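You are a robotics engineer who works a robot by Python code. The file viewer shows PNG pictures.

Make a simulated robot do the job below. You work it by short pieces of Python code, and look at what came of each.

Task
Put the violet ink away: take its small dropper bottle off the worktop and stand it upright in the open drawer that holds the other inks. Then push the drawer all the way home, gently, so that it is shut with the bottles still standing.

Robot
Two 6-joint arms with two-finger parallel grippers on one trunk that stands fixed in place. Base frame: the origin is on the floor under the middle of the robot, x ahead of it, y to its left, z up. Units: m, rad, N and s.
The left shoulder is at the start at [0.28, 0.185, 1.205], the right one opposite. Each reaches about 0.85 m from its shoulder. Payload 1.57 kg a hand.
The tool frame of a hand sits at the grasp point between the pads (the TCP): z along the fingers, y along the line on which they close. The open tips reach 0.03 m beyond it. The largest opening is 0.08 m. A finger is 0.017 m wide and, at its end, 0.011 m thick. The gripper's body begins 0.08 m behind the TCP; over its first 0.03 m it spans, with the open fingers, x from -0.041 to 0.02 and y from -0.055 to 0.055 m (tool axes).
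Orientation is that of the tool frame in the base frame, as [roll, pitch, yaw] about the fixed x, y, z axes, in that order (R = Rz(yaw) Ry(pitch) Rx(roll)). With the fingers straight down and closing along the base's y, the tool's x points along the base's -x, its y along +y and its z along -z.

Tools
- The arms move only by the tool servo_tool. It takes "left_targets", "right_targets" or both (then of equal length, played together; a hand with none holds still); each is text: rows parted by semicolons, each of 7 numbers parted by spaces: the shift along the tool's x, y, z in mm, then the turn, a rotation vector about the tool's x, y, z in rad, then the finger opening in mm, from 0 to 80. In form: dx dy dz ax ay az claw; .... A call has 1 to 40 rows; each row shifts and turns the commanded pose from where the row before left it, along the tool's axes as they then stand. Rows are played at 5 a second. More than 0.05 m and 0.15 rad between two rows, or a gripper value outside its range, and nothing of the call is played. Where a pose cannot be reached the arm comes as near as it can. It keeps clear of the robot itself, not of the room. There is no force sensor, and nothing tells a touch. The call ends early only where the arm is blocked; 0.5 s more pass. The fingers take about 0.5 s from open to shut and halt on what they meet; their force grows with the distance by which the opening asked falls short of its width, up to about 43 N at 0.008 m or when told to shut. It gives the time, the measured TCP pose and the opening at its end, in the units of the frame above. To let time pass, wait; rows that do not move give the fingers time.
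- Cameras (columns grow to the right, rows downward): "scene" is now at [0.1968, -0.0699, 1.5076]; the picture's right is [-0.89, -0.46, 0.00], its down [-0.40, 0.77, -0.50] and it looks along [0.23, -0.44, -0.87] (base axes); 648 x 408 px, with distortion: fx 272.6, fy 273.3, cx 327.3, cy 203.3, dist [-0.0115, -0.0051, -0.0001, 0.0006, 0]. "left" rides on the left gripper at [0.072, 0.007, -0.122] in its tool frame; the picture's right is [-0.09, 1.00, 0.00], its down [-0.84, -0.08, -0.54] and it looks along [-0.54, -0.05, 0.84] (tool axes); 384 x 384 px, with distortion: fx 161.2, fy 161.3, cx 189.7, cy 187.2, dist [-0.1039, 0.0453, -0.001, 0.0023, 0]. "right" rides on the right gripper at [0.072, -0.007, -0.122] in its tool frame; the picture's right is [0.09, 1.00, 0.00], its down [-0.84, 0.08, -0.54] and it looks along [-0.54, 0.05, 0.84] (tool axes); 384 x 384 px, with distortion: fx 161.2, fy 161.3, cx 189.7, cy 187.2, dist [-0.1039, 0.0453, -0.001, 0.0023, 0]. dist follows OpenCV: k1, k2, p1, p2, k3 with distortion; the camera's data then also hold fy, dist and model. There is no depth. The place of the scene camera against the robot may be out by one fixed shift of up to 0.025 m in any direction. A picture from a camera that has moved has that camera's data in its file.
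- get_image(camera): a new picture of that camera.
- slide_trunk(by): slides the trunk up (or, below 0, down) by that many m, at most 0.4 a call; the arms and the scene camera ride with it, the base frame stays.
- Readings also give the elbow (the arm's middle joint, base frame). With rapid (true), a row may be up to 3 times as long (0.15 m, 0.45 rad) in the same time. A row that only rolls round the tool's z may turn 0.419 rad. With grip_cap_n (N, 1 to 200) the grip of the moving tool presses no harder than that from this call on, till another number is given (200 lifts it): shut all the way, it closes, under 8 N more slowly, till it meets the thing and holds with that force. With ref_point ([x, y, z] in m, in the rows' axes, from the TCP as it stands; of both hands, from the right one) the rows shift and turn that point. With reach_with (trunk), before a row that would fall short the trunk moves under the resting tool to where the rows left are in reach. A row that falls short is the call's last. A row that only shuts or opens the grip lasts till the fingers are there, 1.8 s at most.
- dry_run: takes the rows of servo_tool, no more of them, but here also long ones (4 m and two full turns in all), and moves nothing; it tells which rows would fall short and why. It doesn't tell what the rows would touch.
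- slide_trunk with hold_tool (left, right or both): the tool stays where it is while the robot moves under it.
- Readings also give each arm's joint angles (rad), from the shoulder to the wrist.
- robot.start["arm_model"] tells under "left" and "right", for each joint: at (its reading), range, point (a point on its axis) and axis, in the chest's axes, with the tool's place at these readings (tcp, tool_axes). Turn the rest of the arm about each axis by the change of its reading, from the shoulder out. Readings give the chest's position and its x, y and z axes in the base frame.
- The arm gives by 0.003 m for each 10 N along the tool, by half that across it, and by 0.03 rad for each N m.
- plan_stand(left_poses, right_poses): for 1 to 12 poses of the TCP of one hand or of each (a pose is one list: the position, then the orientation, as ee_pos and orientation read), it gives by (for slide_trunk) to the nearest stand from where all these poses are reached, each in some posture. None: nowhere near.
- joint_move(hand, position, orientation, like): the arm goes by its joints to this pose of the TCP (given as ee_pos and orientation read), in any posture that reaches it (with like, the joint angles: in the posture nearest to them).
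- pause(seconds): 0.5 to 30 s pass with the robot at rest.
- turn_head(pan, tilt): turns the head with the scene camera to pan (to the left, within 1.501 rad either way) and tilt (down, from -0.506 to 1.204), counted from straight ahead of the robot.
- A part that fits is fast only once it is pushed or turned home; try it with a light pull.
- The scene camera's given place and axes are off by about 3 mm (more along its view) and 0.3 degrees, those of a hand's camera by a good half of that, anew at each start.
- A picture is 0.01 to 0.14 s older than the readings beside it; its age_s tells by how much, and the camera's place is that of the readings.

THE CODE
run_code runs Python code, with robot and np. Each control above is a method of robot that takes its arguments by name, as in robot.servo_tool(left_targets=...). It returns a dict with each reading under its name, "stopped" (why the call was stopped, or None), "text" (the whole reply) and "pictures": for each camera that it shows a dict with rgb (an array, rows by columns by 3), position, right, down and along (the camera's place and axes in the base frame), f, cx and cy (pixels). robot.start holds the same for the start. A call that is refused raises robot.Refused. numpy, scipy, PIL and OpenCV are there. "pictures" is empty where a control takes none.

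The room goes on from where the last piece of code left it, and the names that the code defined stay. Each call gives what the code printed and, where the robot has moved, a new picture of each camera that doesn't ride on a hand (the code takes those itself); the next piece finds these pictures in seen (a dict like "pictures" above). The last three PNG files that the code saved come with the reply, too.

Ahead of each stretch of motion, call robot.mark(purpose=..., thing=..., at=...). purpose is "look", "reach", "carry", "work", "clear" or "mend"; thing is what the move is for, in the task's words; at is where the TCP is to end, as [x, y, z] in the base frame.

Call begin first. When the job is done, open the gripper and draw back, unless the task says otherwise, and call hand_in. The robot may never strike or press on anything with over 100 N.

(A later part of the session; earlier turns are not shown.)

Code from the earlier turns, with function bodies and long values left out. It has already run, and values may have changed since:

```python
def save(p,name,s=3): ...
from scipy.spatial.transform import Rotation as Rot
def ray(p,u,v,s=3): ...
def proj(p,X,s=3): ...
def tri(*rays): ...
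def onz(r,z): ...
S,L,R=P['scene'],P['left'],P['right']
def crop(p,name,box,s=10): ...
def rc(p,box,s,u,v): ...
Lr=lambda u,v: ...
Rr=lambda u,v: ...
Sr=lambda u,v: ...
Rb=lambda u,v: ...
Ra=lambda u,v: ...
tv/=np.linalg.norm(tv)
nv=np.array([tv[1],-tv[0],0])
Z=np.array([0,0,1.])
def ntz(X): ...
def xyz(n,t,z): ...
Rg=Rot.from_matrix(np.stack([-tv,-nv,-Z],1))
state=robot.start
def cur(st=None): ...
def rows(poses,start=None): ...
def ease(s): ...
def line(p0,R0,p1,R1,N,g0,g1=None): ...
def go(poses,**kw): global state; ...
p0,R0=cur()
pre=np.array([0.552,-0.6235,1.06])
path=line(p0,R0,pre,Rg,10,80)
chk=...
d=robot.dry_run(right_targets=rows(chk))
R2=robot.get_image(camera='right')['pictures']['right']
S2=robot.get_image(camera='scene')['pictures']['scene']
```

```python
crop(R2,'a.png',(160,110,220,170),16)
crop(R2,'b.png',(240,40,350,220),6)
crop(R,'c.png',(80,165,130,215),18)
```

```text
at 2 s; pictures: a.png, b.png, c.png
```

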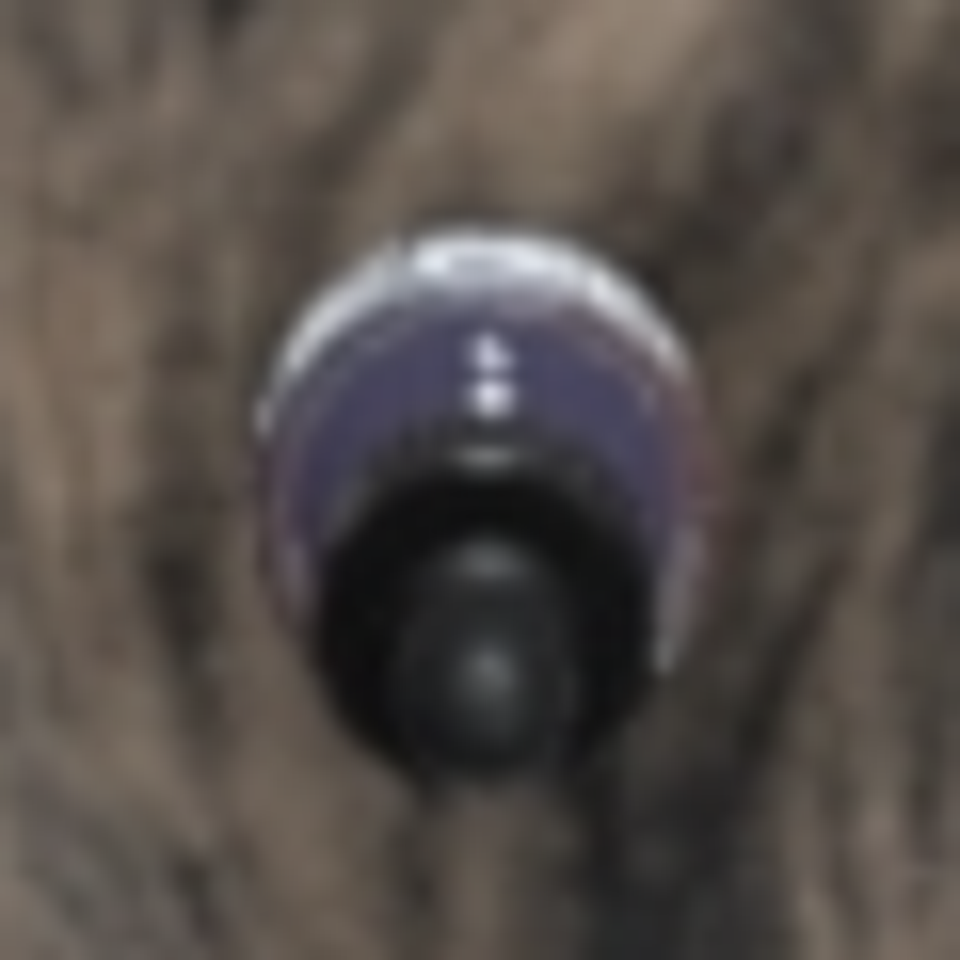

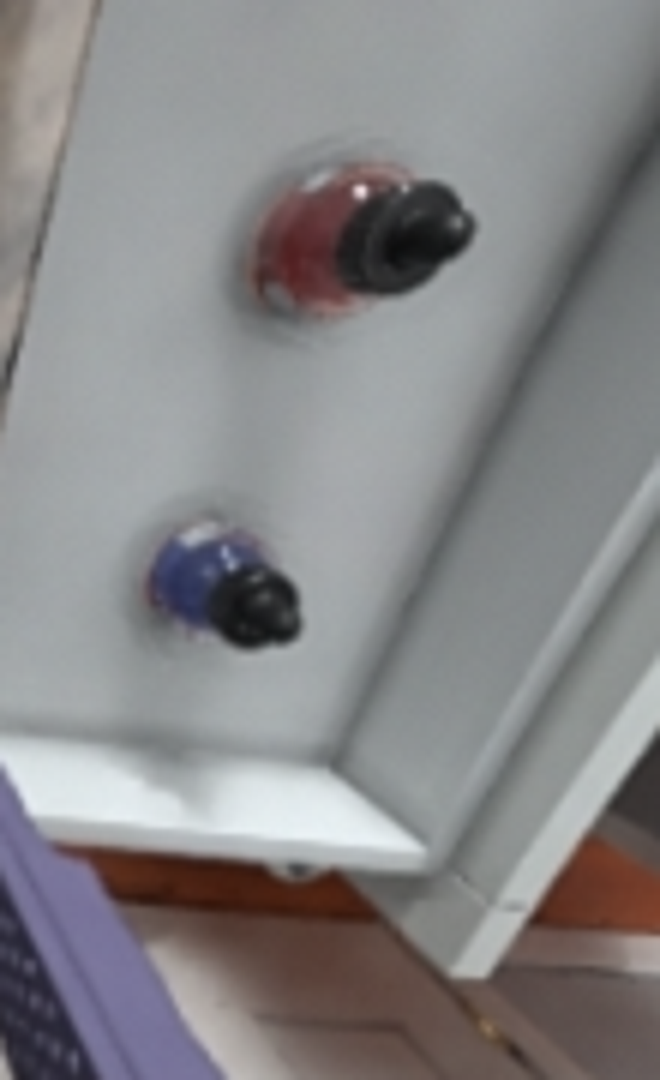

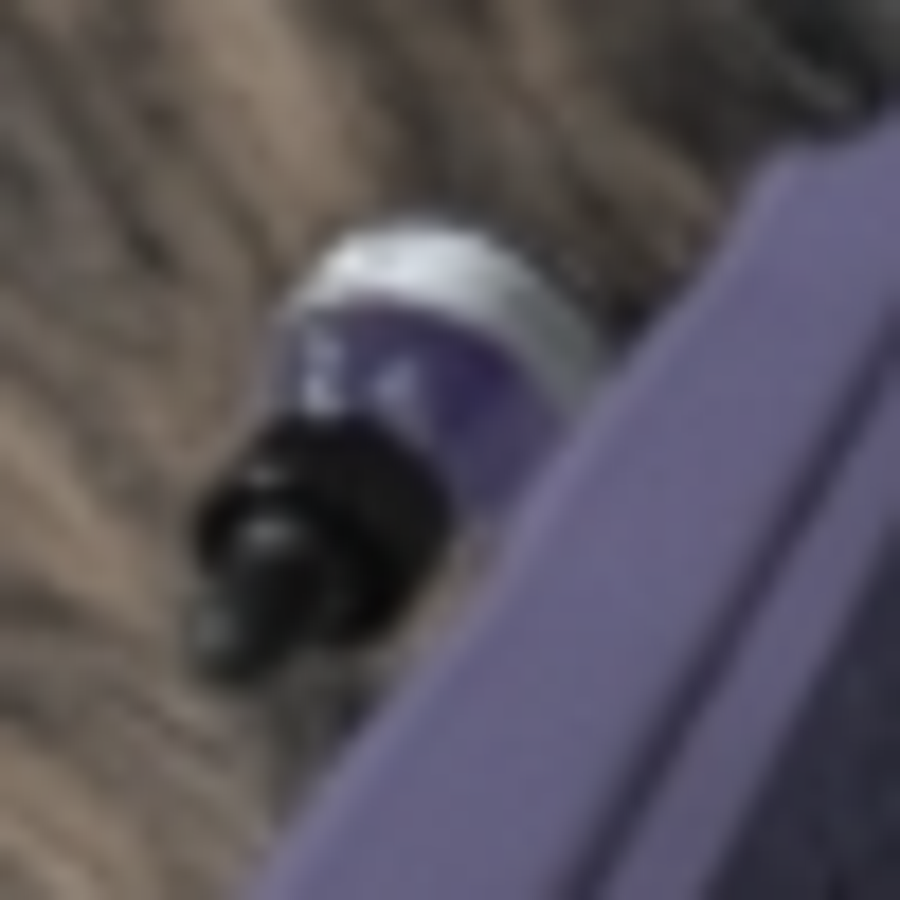

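```python
A=lambda u,v: rc(R2,(160,110),16,u,v)
B=lambda u,v: rc(R2,(240,40),6,u,v)
C=lambda u,v: rc(R,(80,165),18,u,v)
def T(name,*r):
    X,e=tri(*r); print(name,X,'ntz',ntz(X),e); return X
T('violet bulb top centre',A(484,705),C(232,640))
T('violet collar top',A(484,622),C(300,552))
T('violet base',A(485,440),C(460,365))
T('blue bulb',B(283,622),Rr(358,410),Lr(368,354))
T('red bulb',B(452,226),Rb(385,514))
T('blue base',B(200,575),Rr(386,362))
T('red base',B(312,247),Rb(430,518))
T('floor corner',B(331,768),Rr(778,368))
T('inner top',B(450,977),Rr(970,535),Lr(872,325))
T('outer top',B(488,977),Rr(1025,492),Lr(896,262))
# worktop height by plane sweep
from scipy.ndimage import map_coordinates, gaussian_filter
def samp(p,X):
    uv=proj(p,X,1); g=p['rgb'].astype(float).mean(2)
    return map_coordinates(g,[uv[:,1],uv[:,0]],order=1)
def ortho(p,z,n0,n1,t0,t1,res=0.002):
    nn,tt=np.meshgrid(np.arange(n0,n1,res),np.arange(t0,t1,res),indexing='ij')
    X=nn[...,None]*nv+tt[...,None]*tv+z*Z
    return samp(p,X.reshape(-1,3)).reshape(nn.shape)
for z in np.arange(0.900,0.935,0.002):
    a=ortho(R,z,0.77,0.87,-0.2,-0.09);b=ortho(R2,z,0.77,0.87,-0.2,-0.09)
    a=gaussian_filter(a,1)-gaussian_filter(a,6);b=gaussian_filter(b,1)-gaussian_filter(b,6)
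    print(round(z,3),round(np.corrcoef(a.ravel(),b.ravel())[0,1],3),end=' | ')
```

```text
violet bulb top centre [ 0.5504 -0.6233  0.9944] ntz [ 0.8295 -0.0574  0.9944] [0.0005, 0.0005]
violet collar top [ 0.5503 -0.6235  0.9757] ntz [ 0.8296 -0.0576  0.9757] [0.0006, 0.0006]
violet base [ 0.5503 -0.624   0.9271] ntz [ 0.83   -0.058   0.9271] [0.0009, 0.0009]
blue bulb [ 0.405  -0.4656  0.8465] ntz [ 0.6153 -0.0472  0.8465] [0.0019, 0.0019, 0.003]
red bulb [ 0.3222 -0.5521  0.8501] ntz [ 0.6171 -0.1669  0.8501] [0.0003, 0.0003]
blue base [ 0.4062 -0.4648  0.7773] ntz [ 0.6156 -0.0458  0.7773] [0.0018, 0.0018]
red base [ 0.3246 -0.5519  0.7813] ntz [ 0.6186 -0.1651  0.7813] [0.0016, 0.0016]
floor corner [ 0.3949 -0.3381  0.778 ] ntz [0.5186 0.0365 0.778 ] [0.0005, 0.0005]
inner top [ 0.4151 -0.2932  0.8784] ntz [0.5014 0.0827 0.8784] [0.0007, 0.0021, 0.0022]
outer top [ 0.4022 -0.281   0.8776] ntz [0.4837 0.0823 0.8776] [0.0005, 0.0017, 0.0016]
0.9 -0.355 | 0.902 -0.328 | 0.904 -0.279 | 0.906 -0.202 | 0.908 -0.089 | 0.91 0.072 | 0.912 0.281 | 0.914 0.515 | 0.916 0.722 | 0.918 0.848 | 0.92 0.859 | 0.922 0.76 | 0.924 0.584 | 0.926 0.383 | 0.928 0.197 | 0.93 0.046 | 0.932 -0.066 | 0.934 -0.143 |
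at 2 s; pictures: none, as the robot has not moved
```

```python
gp=np.array([0.5503,-0.6236,0.9555])
robot.mark(purpose='reach',thing='violet ink bottle',at=gp.tolist())
p0,R0=cur()
path=line(p0,R0,gp,Rg,7,80,62)
go(path+[(gp,Rg,0)],grip_cap_n=15)
R3=robot.get_image(camera='right')['pictures']['right']; save(R3,'right.png')
```

```text
time: 5.9
left_ee_pos: [0.5986, -0.1148, 1.2509]
left_orientation: [-3.141, 0.0, -3.141]
left_grip_width: 0.08
left_joint angles: [-0.756, 0.347, 0.0, 1.435, 0.0, 1.36, 0.756]
left_elbow: [0.3867, 0.0849, 1.5039]
right_ee_pos: [0.5507, -0.6258, 0.9545]
right_orientation: [-3.139, 0.0, -2.348]
right_grip_width: 0.0439
right_joint angles: [1.019, 0.956, 0.0, 1.417, 0.0, 0.766, -1.813]
right_elbow: [0.4294, -0.4325, 1.364]
right joints allow a turn about the tool's z of: [4.712, -1.222]
trunk travel left (down, up): [-0.8, 0.19]
chest position: [0.2795, -0.001, 1.2044]
chest axes: [[1.0, 0.0, -0.0001], [0.0, 1.0, 0.0001], [0.0001, -0.0001, 1.0]]
head pan, tilt: [-1.087, 1.049]
stopped None ntz [ 0.8315 -0.059   0.9545] err [ 0.0004 -0.0022 -0.001 ]
at 6 s; pictures: scene, right.png
```

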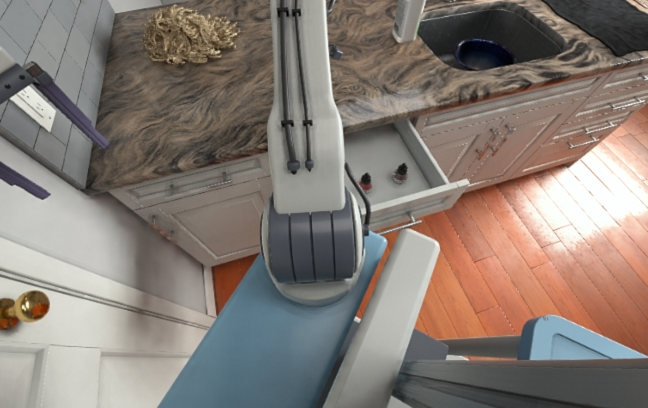

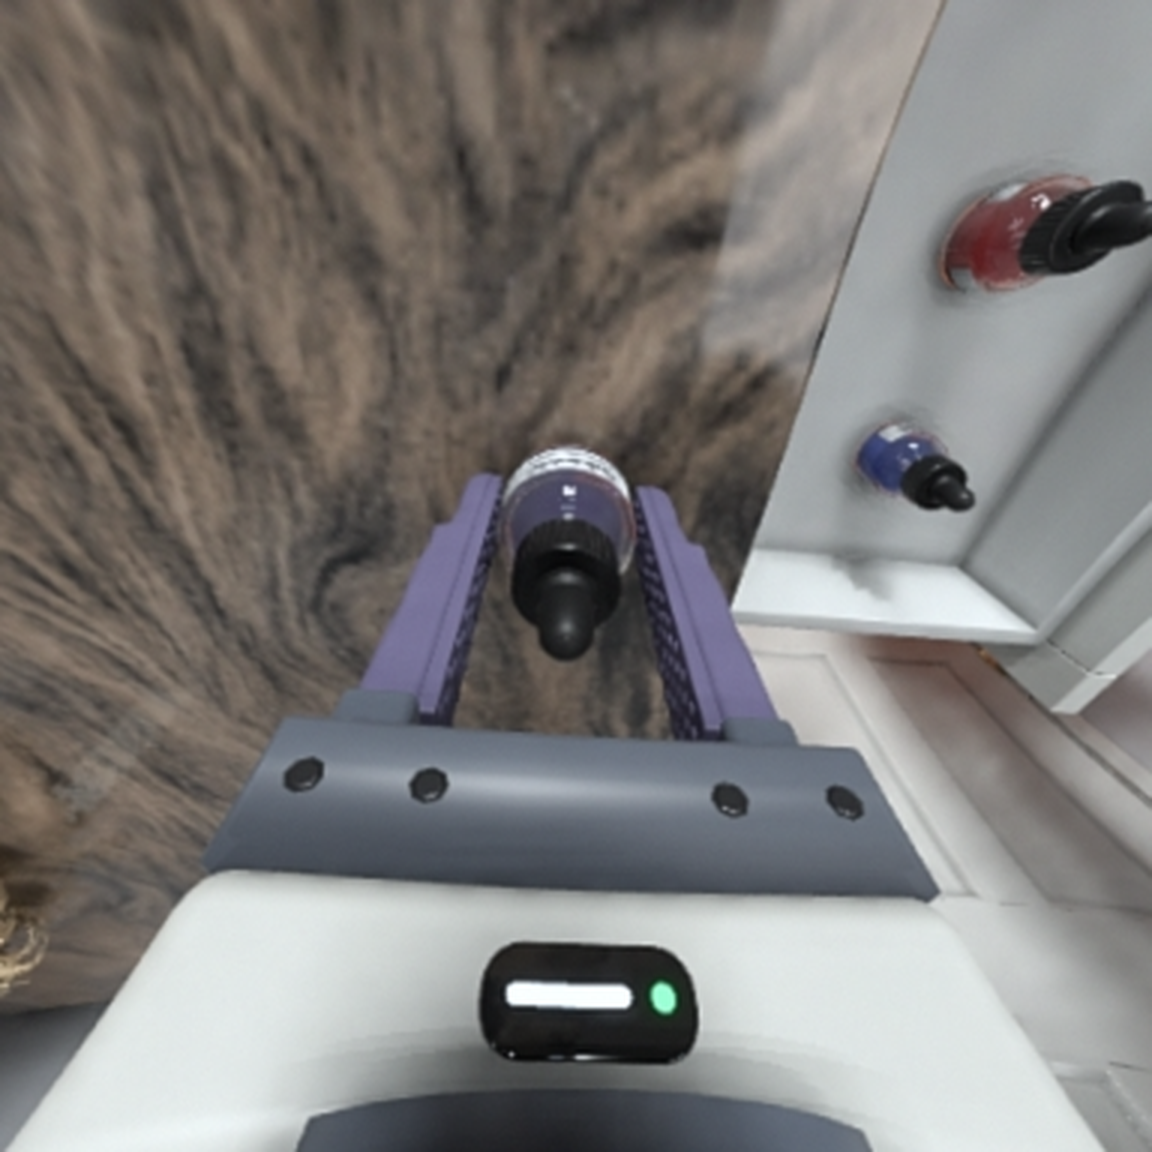

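```python
crop(R3,'a.png',(275,130,335,200),15)
crop(R2,'b.png',(255,115,305,185),15)
crop(R,'c.png',(155,105,230,140),15)
```

```text
at 6 s; pictures: a.png, b.png, c.png
```

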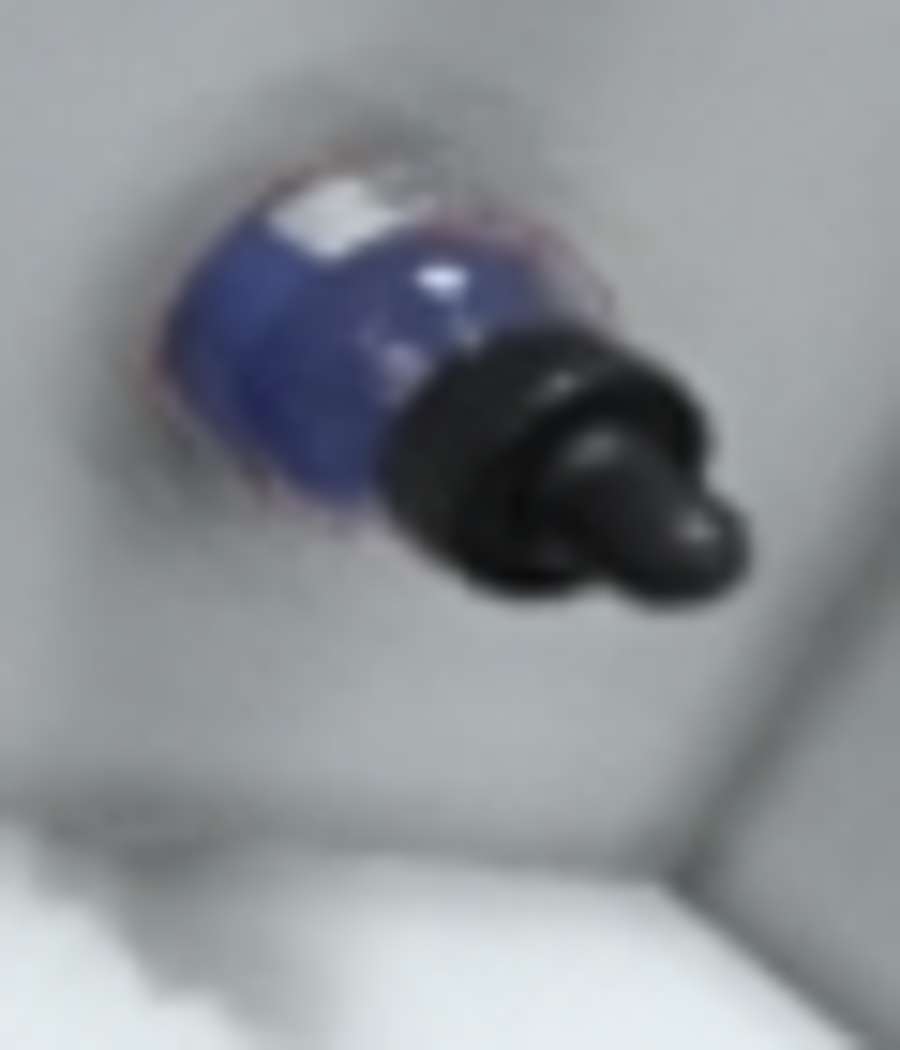

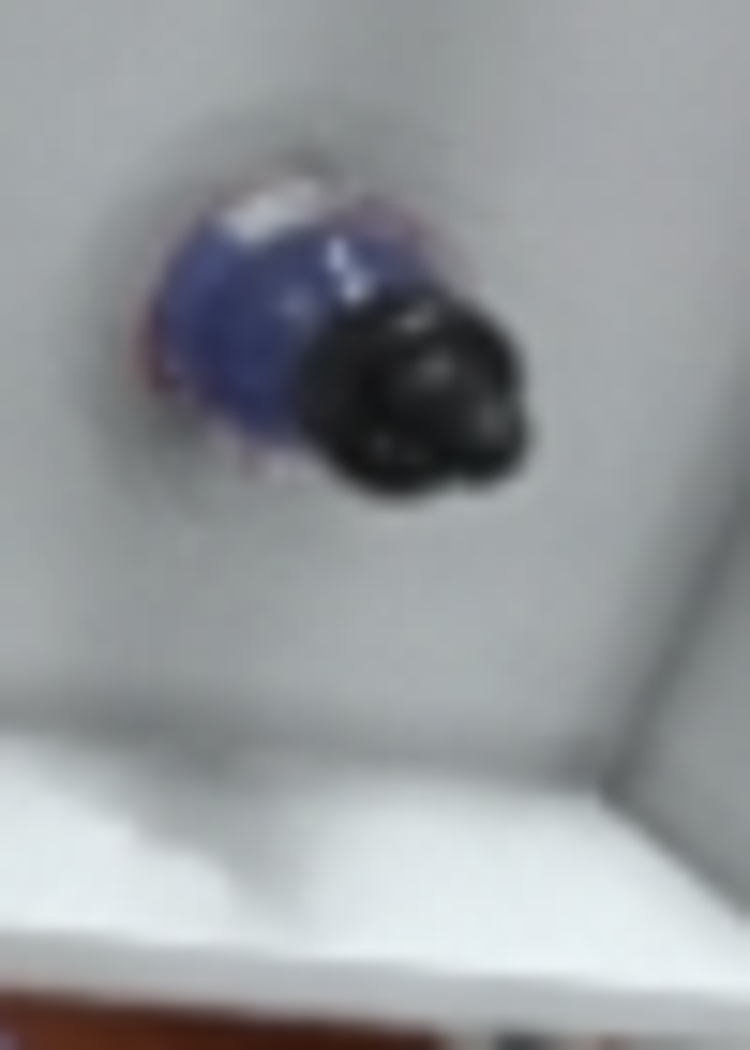

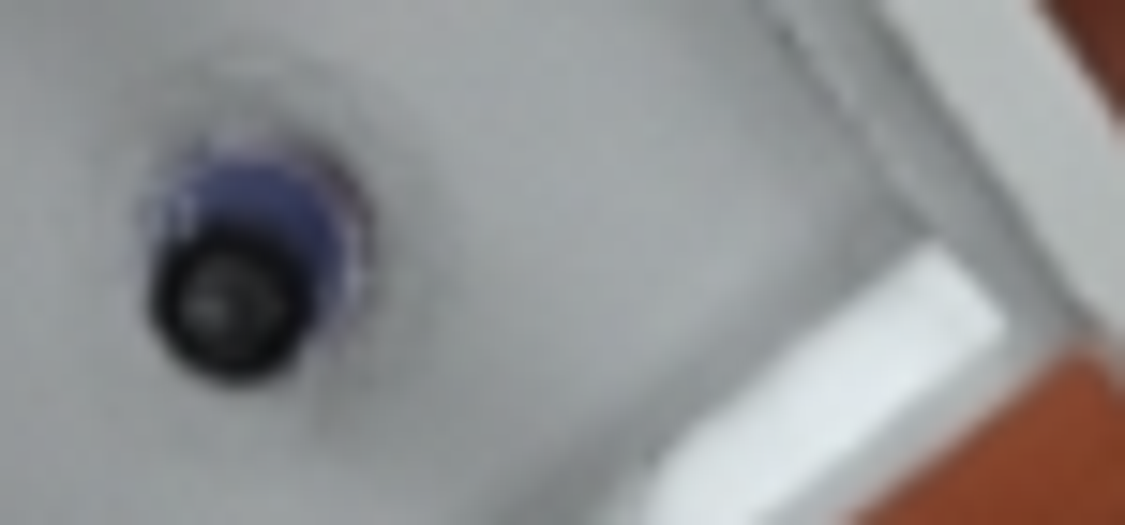

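```python
a3=lambda u,v: rc(R3,(275,130),15,u,v); a2=lambda u,v: rc(R2,(255,115),15,u,v); a1=lambda u,v: rc(R,(155,105),15,u,v)
T('bulb',a3(682,542),a2(478,438),a1(222,322))
T('collar',a3(585,480),a2(420,402),a1(232,308))
T('floor corner',a3(675,880),a2(605,792),a1(935,238))
T('violet bulb',ray(R3,566,634),C(232,640),A(484,705))
for z in (0.919,):
    print([ntz(onz(ray(R3,u,v),z)) for u,v in [(945,0),(835,300),(740,590)]],[ntz(onz(ray(R2,u,v),z)) for u,v in [(800,0),(727,300),(660,590),(625,735)]])
```

```text
bulb [ 0.4076 -0.4669  0.8489] ntz [ 0.6181 -0.0463  0.8489] [0.0012, 0.0012, 0.0001]
collar [ 0.4081 -0.4673  0.8329] ntz [ 0.6187 -0.0462  0.8329] [0.0015, 0.001, 0.0006]
floor corner [ 0.3935 -0.3359  0.7747] ntz [0.516  0.0371 0.7747] [0.0017, 0.0005, 0.0012]
violet bulb [ 0.5513 -0.6242  0.9925] ntz [ 0.8308 -0.0574  0.9925] [0.0013, 0.0005, 0.0016]
[array([ 0.7589, -0.1889,  0.919 ]), array([ 0.7586, -0.1313,  0.919 ]), array([ 0.7579, -0.0245,  0.919 ])] [array([ 0.7577, -0.2208,  0.919 ]), array([ 0.758 , -0.1201,  0.919 ]), array([0.7581, 0.0571, 0.919 ]), array([0.7576, 0.2122, 0.919 ])]
at 6 s; pictures: none, as the robot has not moved
```

```python
cmd=(np.array([0.5509,-0.6250,0.9544]),Rg)
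def go(poses,**kw):
    global state,cmd
    state=robot.servo_tool(right_targets=rows(poses,cmd),**kw)
    cmd=(np.array(poses[-1][0]),poses[-1][1])
    print('\n'.join(l for l in state['text'].split('\n') if not l.startswith(('left','chest axes','head')))); print('stopped',state['stopped'],'ntz',ntz(state['right_ee_pos']),'err',(np.array(state['right_ee_pos'])-poses[-1][0]).round(4))
def seg(i,a,b): return ease(np.clip((i-a)/(b-a),0,1))
s0=ntz(cmd[0]); place=xyz(0.620,-0.106,0.8098)
path=[]
for i in range(1,23):
    h=seg(i,1.5,12.5)
    z=s0[2]+0.04*seg(i,0,4)+(0.8098-s0[2]-0.04)*seg(i,7.5,22)
    path.append((xyz(s0[0]+(0.620-s0[0])*h,s0[1]+(-0.106-s0[1])*h,z),Rg,0))
print(np.array([ntz(p[0]) for p in path]))
robot.mark(purpose='carry',thing='violet ink bottle',at=place.tolist())
go(path)
R4=robot.get_image(camera='right')['pictures']['right']; save(R4,'right.png')
S4=robot.get_image(camera='scene')['pictures']['scene']; save(S4,'scene.png')
```

```text
[[ 0.8311 -0.0583  0.9603]
 [ 0.83   -0.0585  0.9744]
 [ 0.8216 -0.0605  0.9885]
 [ 0.8053 -0.0641  0.9944]
 [ 0.7826 -0.0693  0.9944]
 [ 0.7553 -0.0754  0.9944]
 [ 0.7255 -0.0822  0.9944]
 [ 0.6958 -0.0889  0.9939]
 [ 0.6685 -0.095   0.9896]
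 [ 0.6458 -0.1002  0.9812]
 [ 0.6295 -0.1038  0.9691]
 [ 0.6211 -0.1058  0.9539]
 [ 0.62   -0.106   0.9363]
 [ 0.62   -0.106   0.917 ]
 [ 0.62   -0.106   0.8971]
 [ 0.62   -0.106   0.8774]
 [ 0.62   -0.106   0.8589]
 [ 0.62   -0.106   0.8423]
 [ 0.62   -0.106   0.8286]
 [ 0.62   -0.106   0.8183]
 [ 0.62   -0.106   0.812 ]
 [ 0.62   -0.106   0.8098]]
time: 10.7
right_ee_pos: [0.3667, -0.5089, 0.8122]
right_orientation: [-3.139, -0.002, -2.348]
right_grip_width: 0.0439
right_joint angles: [1.307, 1.077, 0.0, 2.082, -0.012, -0.019, -2.087]
right_elbow: [0.3614, -0.4813, 1.3282]
right joints allow a turn about the tool's z of: [6.283, -2.443]
trunk travel left (down, up): [-0.8, 0.19]
chest position: [0.2794, -0.0008, 1.2046]
stopped None ntz [ 0.6184 -0.1049  0.8122] err [-0.0004  0.0019  0.0024]
at 11 s; pictures: scene, right.png, scene.png
```

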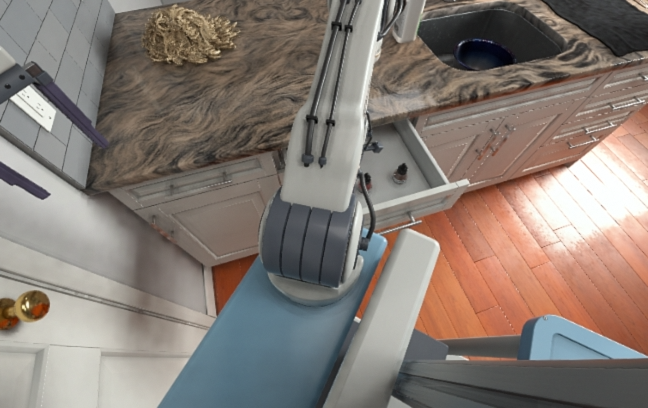

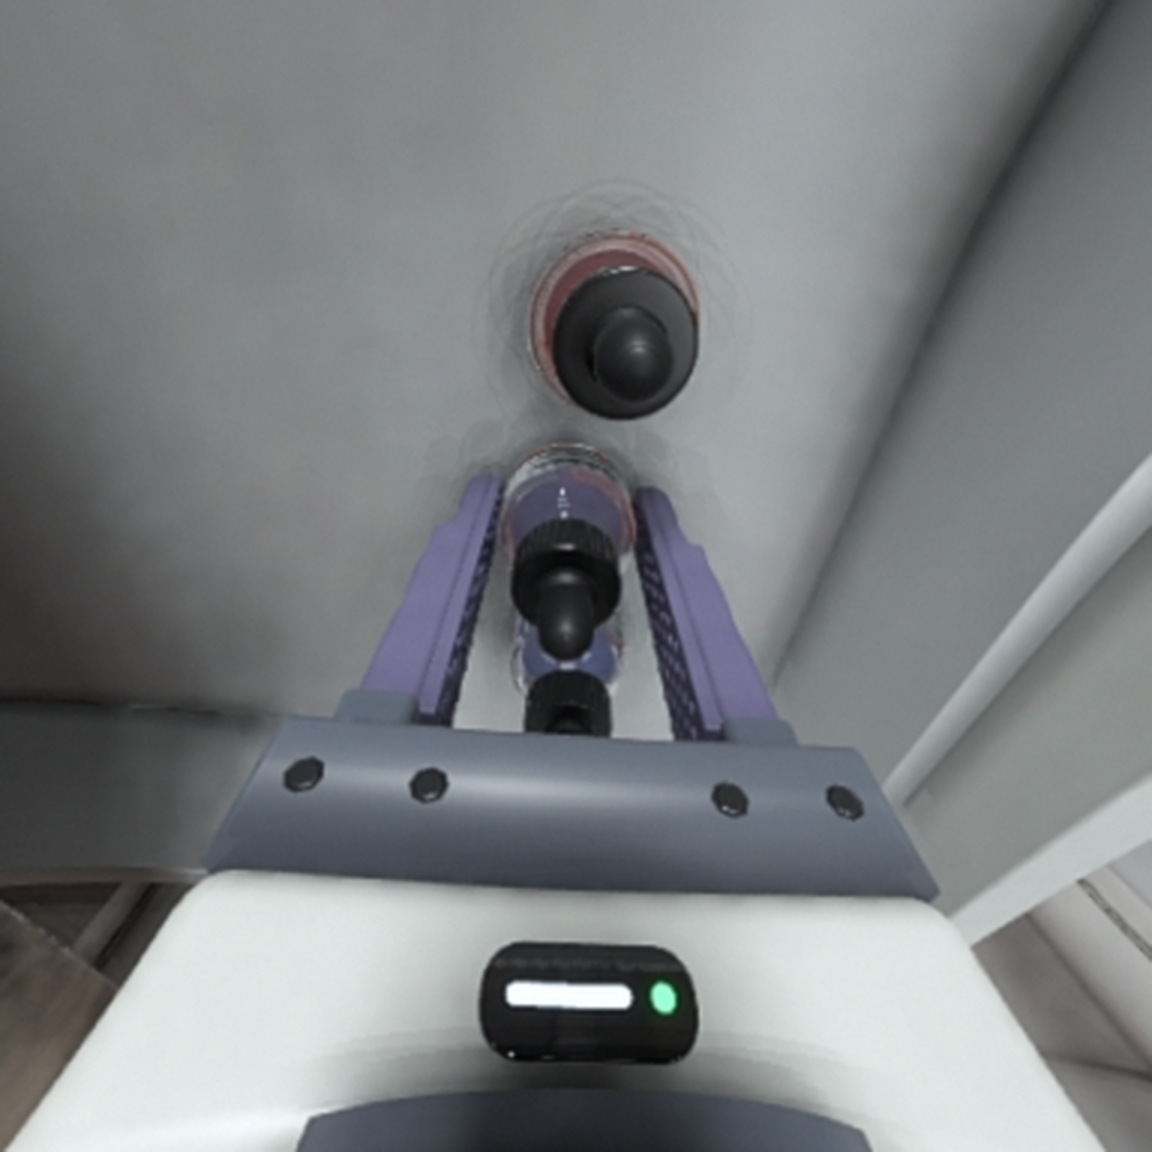

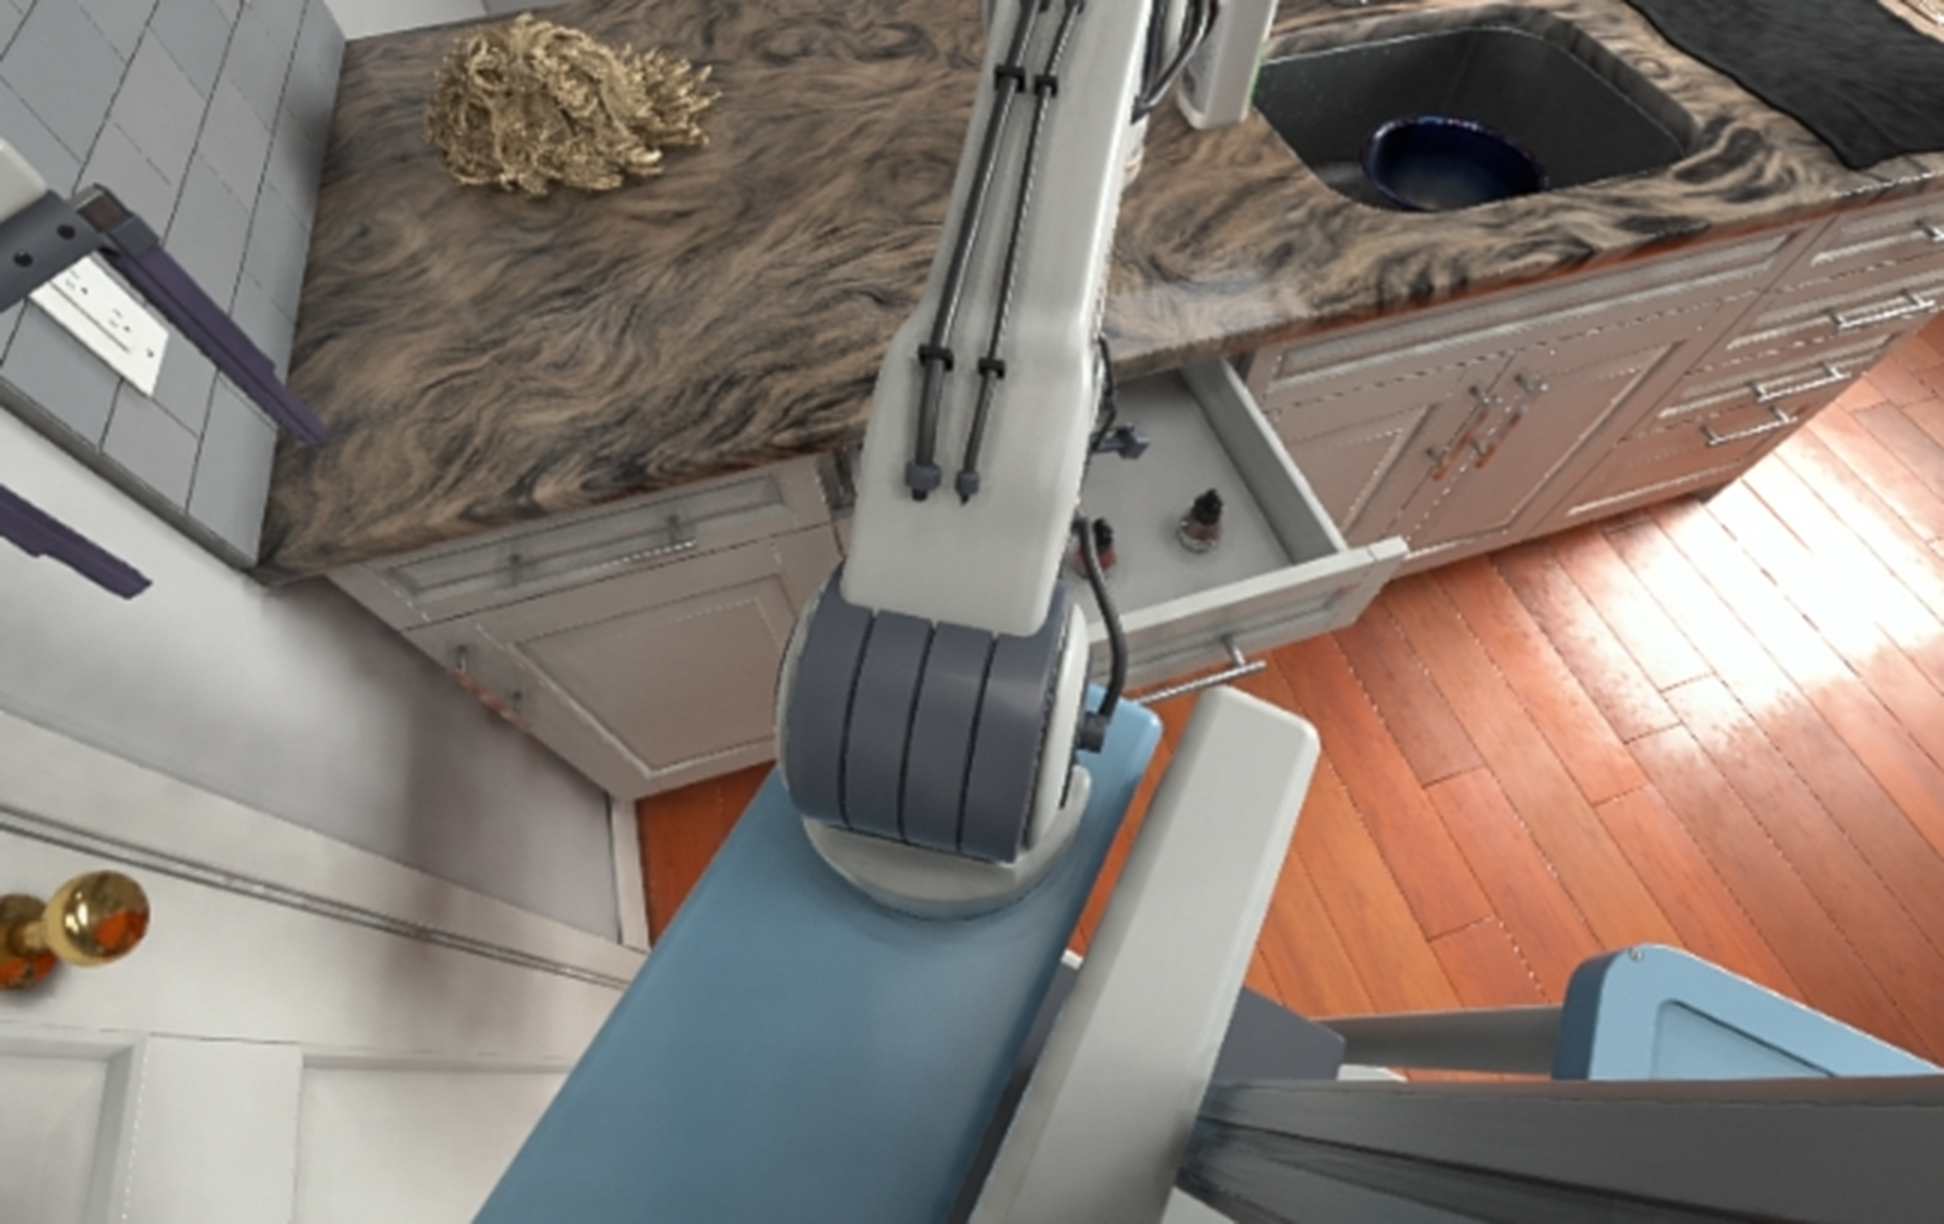

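```python
T('red bulb',ray(R4,636,362),B(452,226),Rb(385,514))
T('red collar',ray(R4,626,344),B(408,238),Rb(398,516))
L4=robot.get_image(camera='left')['pictures']['left']
crop(L4,'a.png',(50,90,190,210),9)
crop(S4,'b.png',(200,130,300,200),12)
crop(R,'c.png',(140,150,240,250),11)
```

```text
red bulb [ 0.3229 -0.5508  0.8521] ntz [ 0.6166 -0.1655  0.8521] [0.0025, 0.0018, 0.0013]
red collar [ 0.3235 -0.5504  0.8339] ntz [ 0.6168 -0.1648  0.8339] [0.002, 0.0014, 0.0018]
at 11 s; pictures: a.png, b.png, c.png
```

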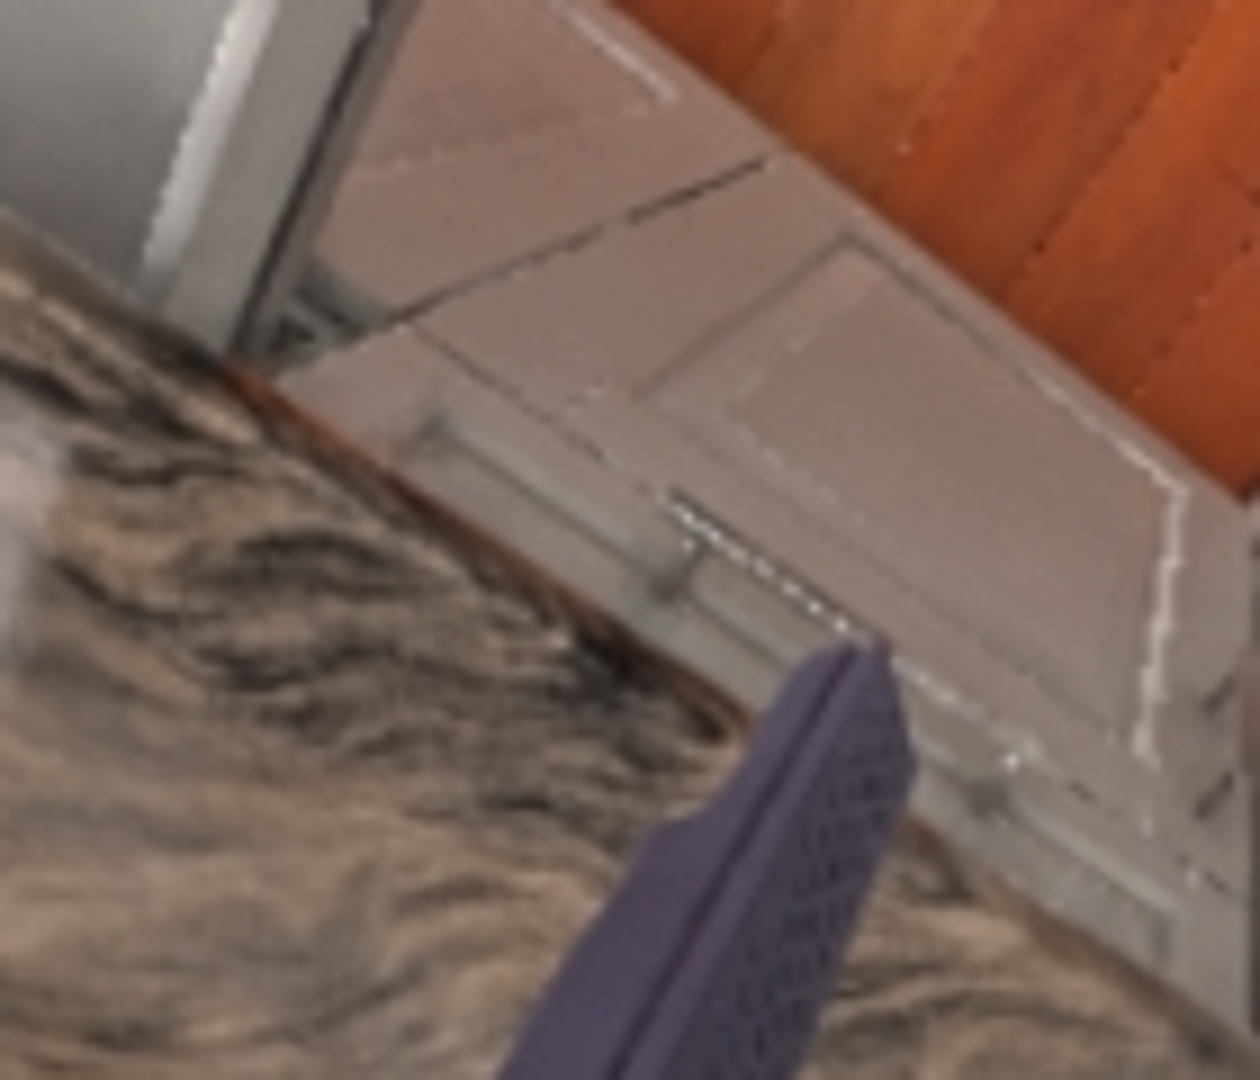

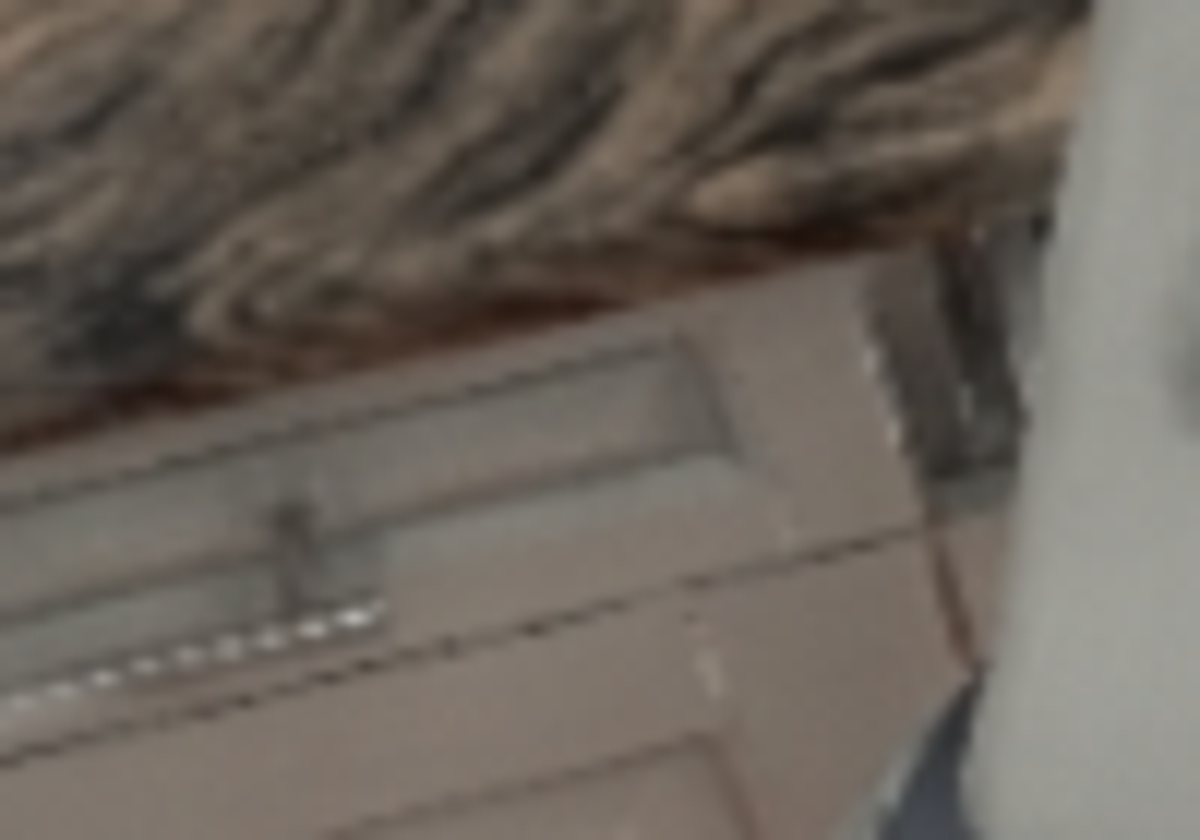

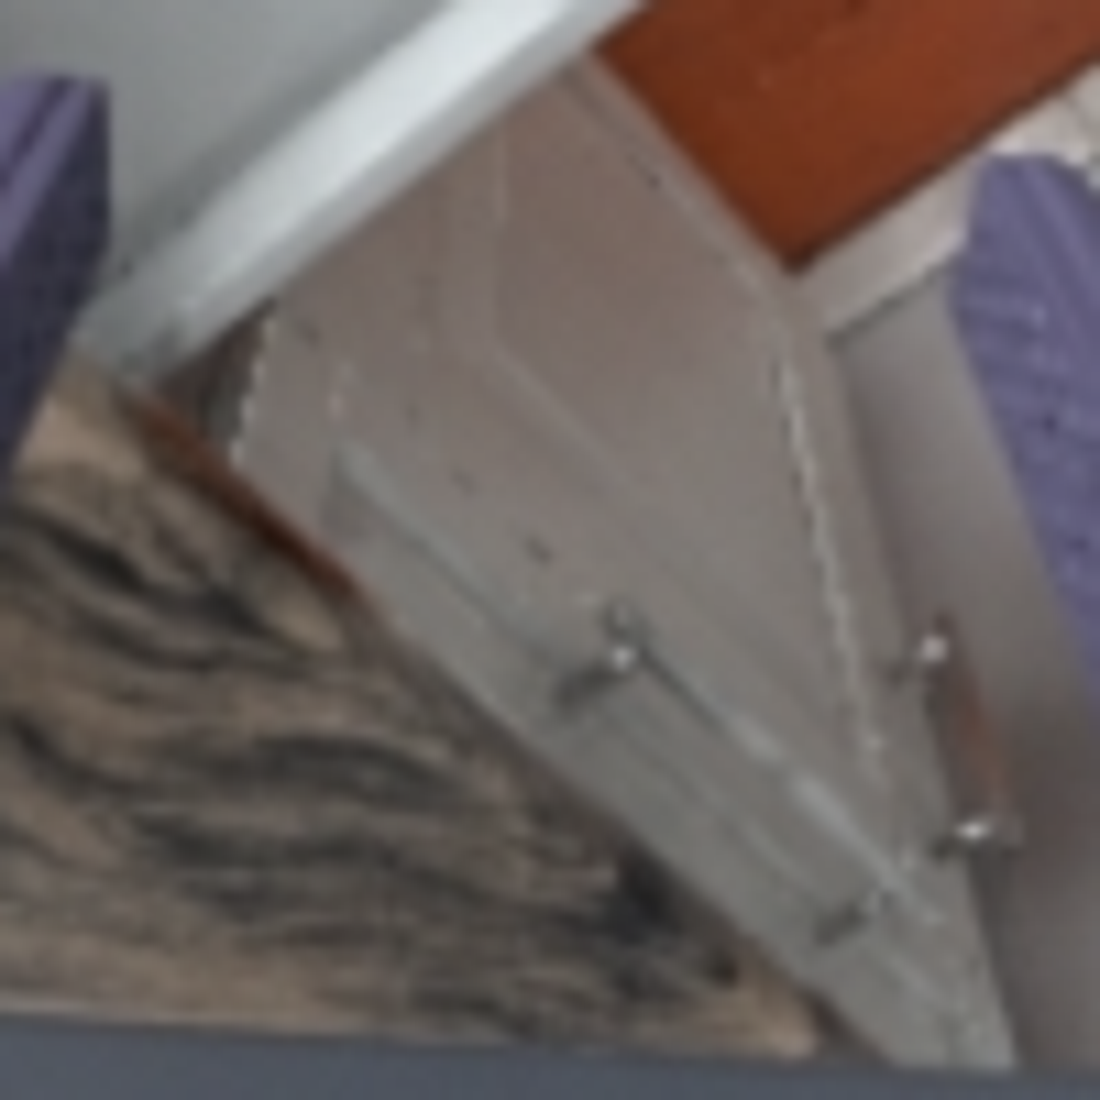

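```python
la=lambda u,v: rc(L4,(50,90),9,u,v); sb=lambda u,v: rc(S4,(200,130),12,u,v); r_c=lambda u,v: rc(R,(140,150),11,u,v)
def ont(r,t):
    o,d=r; return o+d*(t-o@tv)/(d@tv)
def onn(r,n):
    o,d=r; return o+d*(n-o@nv)/(d@nv)
print('own front bottom corner',ntz(onn(Lr(1050,378),0.4837)),ntz(onn(Sr(893,860),0.4837)))
# scene residuals on known points
for nm,X,r in [('red',np.array([0.3229,-0.5508,0.8515]),Sr(214,596)),('collar',np.array([0.3235,-0.5504,0.8339]),Sr(211,622))]:
    o,d=r; v=X-o; print(nm,ntz(v-d*(v@d)))
print('scene front top',ntz(onz(Sr(1042,668),0.878)),ntz(onz(Sr(180,915),0.878)))
T('nb corner',la(408,325),sb(925,530),r_c(278,298))
T('nb corner LR',la(408,325),r_c(278,298))
T('nb post base',la(668,583),sb(290,520),r_c(565,697))
T('nb post bar',la(706,530),sb(298,628),r_c(632,645))
T('nb bar end',la(672,500),sb(385,610),r_c(612,603))
T('nb bar end LR',la(672,500),r_c(612,603))
T('nb post2 base',la(990,797),r_c(830,932),ray(S4,514,560))
print('nb corner from L at t=.085',ntz(ont(la(408,325),0.085)), 'door gap', [ntz(ont(la(u,v),0.085)) for u,v in [(280,380),(770,158)]])
# own handle
def tri2(r1,r2):
    (o1,d1),(o2,d2)=r1,r2
    f=lambda v: np.array([v@nv,v[2]])
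    s=np.linalg.solve(np.stack([f(d1),-f(d2)],1),f(o2)-f(o1))
    return ntz(o1+d1*s[0]),ntz(o2+d2*s[1])
print('bar ends',tri2(Rb(885,412),Sr(655,970)))
print('bar',tri2(Rb(640,0),Sr(330,1070)))
print('front top edge',tri2(Rb(518,0),Sr(400,850)))
```

```text
own front bottom corner [0.4837 0.0781 0.7243] [ 0.4837 -0.4395  0.7142]
red [0.0067 0.0022 0.0034]
collar [0.0069 0.004  0.0028]
scene front top [ 0.4746 -0.4201  0.878 ] [ 0.4757 -0.0982  0.878 ]
nb corner [ 0.6199 -0.4896  0.7321] ntz [0.7852 0.0866 0.7321] [0.0005, 0.0035, 0.0036]
nb corner LR [ 0.6201 -0.4889  0.7364] ntz [0.7848 0.0872 0.7364] [0.0015, 0.0015]
nb post base [ 0.7276 -0.3757  0.8061] ntz [0.7819 0.2433 0.8061] [0.004, 0.0031, 0.0055]
nb post bar [ 0.7092 -0.354   0.7984] ntz [0.7536 0.2458 0.7984] [0.004, 0.0049, 0.005]
nb bar end [ 0.6924 -0.3653  0.7992] ntz [0.7495 0.226  0.7992] [0.0015, 0.0015, 0.0024]
nb bar end LR [ 0.6918 -0.3658  0.8008] ntz [0.7494 0.2252 0.8008] [0.0018, 0.0018]
nb post2 base [ 0.8446 -0.2597  0.8023] ntz [0.7838 0.4081 0.8023] [0.0038, 0.0054, 0.0031]
nb corner from L at t=.085 [0.787  0.085  0.7289] door gap [array([0.7861, 0.085 , 0.828 ]), array([0.7744, 0.085 , 0.1981])]
bar ends (array([ 0.4425, -0.0681,  0.7875]), array([ 0.4425, -0.2831,  0.7875]))
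bar (array([ 0.4424, -0.2205,  0.7869]), array([ 0.4424, -0.1537,  0.7869]))
front top edge (array([ 0.4828, -0.2218,  0.8634]), array([ 0.4828, -0.1826,  0.8634]))
at 11 s; pictures: none, as the robot has not moved
```

```python
from scipy.optimize import least_squares
am=robot.start['arm_model']['right']
def fk(q,chest=np.array([0.2795,-0.001,1.2044])):
    Rm=Rot.identity(); tr=np.zeros(3); pts=[]
    for i in range(7):
        ax=np.array(am['axis'][i]); pt=np.array(am['point'][i])
        pts.append(Rm.apply(pt)+tr+chest)
        if np.linalg.norm(ax)<0.5: continue
        r=Rot.from_rotvec(ax/np.linalg.norm(ax)*(q[i]-am['at'][i]))
        tr=Rm.apply(pt-r.apply(pt))+tr; Rm=Rm*r
    return Rm.apply(am['tcp'])+tr+chest, Rm*Rot.from_matrix(np.array(am['tool_axes']).T), pts
def ik(p,Rq,q0):
    def f(x):
        q=np.insert(x,2,0); a,b,_=fk(q); return np.r_[a-p,0.3*(b.inv()*Rq).as_rotvec(),1e-4*(x-np.delete(q0,2))]
    s=least_squares(f,np.delete(q0,2)); return np.insert(s.x,2,0)
q=np.array(state['right_joint angles']); print(fk(q)[0],state['right_ee_pos'])
def Rt(deg): return Rg*Rot.from_rotvec([np.radians(deg),0,0])
print('tool z at tilt',ntz(Rt(35).apply([0,0,1])))
tp=-0.185
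def transfer():
    s0=ntz(cmd[0]); path=[]
    for i in range(1,20):
        h=seg(i,4.5,15)
        z=s0[2]+(0.94-s0[2])*seg(i,0,7.5)+(0.8062-0.94)*seg(i,11,19)
        g=62*(1-seg(i,8,14))
        path.append((xyz(s0[0]+(0.392-s0[0])*h,s0[1]+(tp-s0[1])*h,z),Rt(35*seg(i,6,18)),g))
    return path
path=transfer()
push=[(xyz(n,tp,0.8062),Rt(35),0) for n in np.linspace(0.42,0.725,8)]
for p,Rq,g in path+push:
    q=ik(p,Rq,q); pts=fk(q)[2]
    print(ntz(p),'tip',ntz(p+Rq.apply([0,-0.011-g/2000,0.03]))[[0,2]],round(g),q.round(2),'wrist',pts[5].round(3))
print(robot.dry_run(right_targets=rows(path+push,cmd))['text'])
```

```text
[ 0.36726848 -0.51115747  0.81195504] [0.3667, -0.5089, 0.8122]
tool z at tilt [ 0.5736  0.     -0.8192]
[ 0.62   -0.106   0.8154] tip [0.662  0.7854] 62 [ 1.31  1.07  0.    2.09 -0.   -0.01 -2.1 ] wrist [ 0.367 -0.511  1.04 ]
[ 0.62   -0.106   0.8313] tip [0.662  0.8013] 62 [ 1.31  1.02  0.    2.12  0.    0.01 -2.1 ] wrist [ 0.367 -0.511  1.056]
[ 0.62   -0.106   0.8548] tip [0.662  0.8248] 62 [ 1.31  0.94  0.    2.15  0.    0.05 -2.1 ] wrist [ 0.367 -0.511  1.08 ]
[ 0.62   -0.106   0.8817] tip [0.662  0.8517] 62 [ 1.31  0.86  0.    2.18  0.    0.1  -2.1 ] wrist [ 0.367 -0.511  1.107]
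[ 0.6187 -0.1064  0.9074] tip [0.6607 0.8774] 62 [ 1.31  0.77  0.    2.21  0.    0.16 -2.1 ] wrist [ 0.366 -0.51   1.132]
[ 0.6087 -0.1099  0.9276] tip [0.6507 0.8976] 62 [ 1.33  0.7   0.    2.25  0.    0.19 -2.13] wrist [ 0.356 -0.506  1.153]
[ 0.5896 -0.1165  0.9386] tip [0.6319 0.909 ] 62 [ 1.39  0.65  0.    2.31  0.04  0.17 -2.22] wrist [ 0.336 -0.495  1.164]
[ 0.563  -0.1257  0.94  ] tip [0.6062 0.9117] 62 [ 1.48  0.63  0.    2.39  0.27  0.1  -2.54] wrist [ 0.306 -0.478  1.165]
[ 0.5314 -0.1367  0.94  ] tip [0.5738 0.9137] 58 [ 1.61  0.61  0.    2.47  1.59  0.07 -3.99] wrist [ 0.268 -0.456  1.164]
[ 0.4975 -0.1485  0.94  ] tip [0.5359 0.9156] 46 [ 1.79  0.61  0.    2.54  2.16  0.16 -4.74] wrist [ 0.226 -0.431  1.162]
[ 0.4644 -0.1599  0.94  ] tip [0.4969 0.9167] 31 [ 1.99  0.62  0.    2.58  2.13  0.25 -4.91] wrist [ 0.182 -0.404  1.159]
[ 0.4349 -0.1701  0.9349] tip [0.4618 0.9119] 16 [ 2.19  0.66  0.    2.58  2.    0.33 -5.  ] wrist [ 0.142 -0.379  1.149]
[ 0.4118 -0.1781  0.9204] tip [0.4352 0.8975] 4 [ 2.36  0.74  0.    2.54  1.9   0.41 -5.08] wrist [ 0.108 -0.357  1.129]
[ 0.3971 -0.1832  0.8987] tip [0.4202 0.8767] 0 [ 2.48  0.86  0.    2.48  1.84  0.47 -5.15] wrist [ 0.083 -0.339  1.101]
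[ 0.392  -0.185   0.8731] tip [0.4165 0.8526] 0 [ 2.55  0.98  0.    2.42  1.82  0.53 -5.22] wrist [ 0.069 -0.328  1.068]
[ 0.392  -0.185   0.8475] tip [0.4174 0.8282] 0 [ 2.58  1.09  0.    2.35  1.81  0.57 -5.27] wrist [ 0.063 -0.322  1.037]
[ 0.392  -0.185   0.8258] tip [0.418  0.8073] 0 [ 2.6   1.17  0.    2.29  1.8   0.6  -5.3 ] wrist [ 0.059 -0.318  1.011]
[ 0.392  -0.185   0.8113] tip [0.4182 0.793 ] 0 [ 2.61  1.23  0.    2.26  1.81  0.61 -5.31] wrist [ 0.057 -0.316  0.996]
[ 0.392  -0.185   0.8062] tip [0.4182 0.7879] 0 [ 2.61  1.24  0.    2.24  1.81  0.61 -5.32] wrist [ 0.057 -0.316  0.991]
[ 0.42   -0.185   0.8062] tip [0.4462 0.7879] 0 [ 2.5   1.25  0.    2.26  1.93  0.65 -5.34] wrist [ 0.077 -0.336  0.991]
[ 0.4636 -0.185   0.8062] tip [0.4898 0.7879] 0 [ 2.33  1.25  0.    2.27  2.07  0.71 -5.31] wrist [ 0.108 -0.367  0.991]
[ 0.5071 -0.185   0.8062] tip [0.5334 0.7879] 0 [ 2.16  1.25  0.    2.26  2.18  0.76 -5.24] wrist [ 0.139 -0.397  0.991]
[ 0.5507 -0.185   0.8062] tip [0.5769 0.7879] 0 [ 1.99  1.24  0.    2.22  2.26  0.77 -5.14] wrist [ 0.17  -0.428  0.991]
[ 0.5943 -0.185   0.8062] tip [0.6205 0.7879] 0 [ 1.85  1.23  0.    2.17  2.32  0.76 -5.03] wrist [ 0.201 -0.458  0.991]
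[ 0.6379 -0.185   0.8062] tip [0.6641 0.7879] 0 [ 1.72  1.22  0.    2.09  2.36  0.72 -4.92] wrist [ 0.232 -0.489  0.991]
[ 0.6814 -0.185   0.8062] tip [0.7076 0.7879] 0 [ 1.62  1.22  0.    2.    2.38  0.66 -4.8 ] wrist [ 0.263 -0.52   0.991]
[ 0.725  -0.185   0.8062] tip [0.7512 0.7879] 0 [ 1.53  1.23  0.    1.89  2.37  0.59 -4.68] wrist [ 0.294 -0.55   0.991]
right hand would fall short: row 9, 10, 11, 12, 13, 14, 15, 16, 17, 18 (row 9: joint 6 at its end (1 is at the shoulder); short by 0.012 m and 0.035 rad; another posture of the arm reaches the last pose; with reach_with the robot looks for a place from which the rows are in reach)
at 11 s; pictures: scene
```

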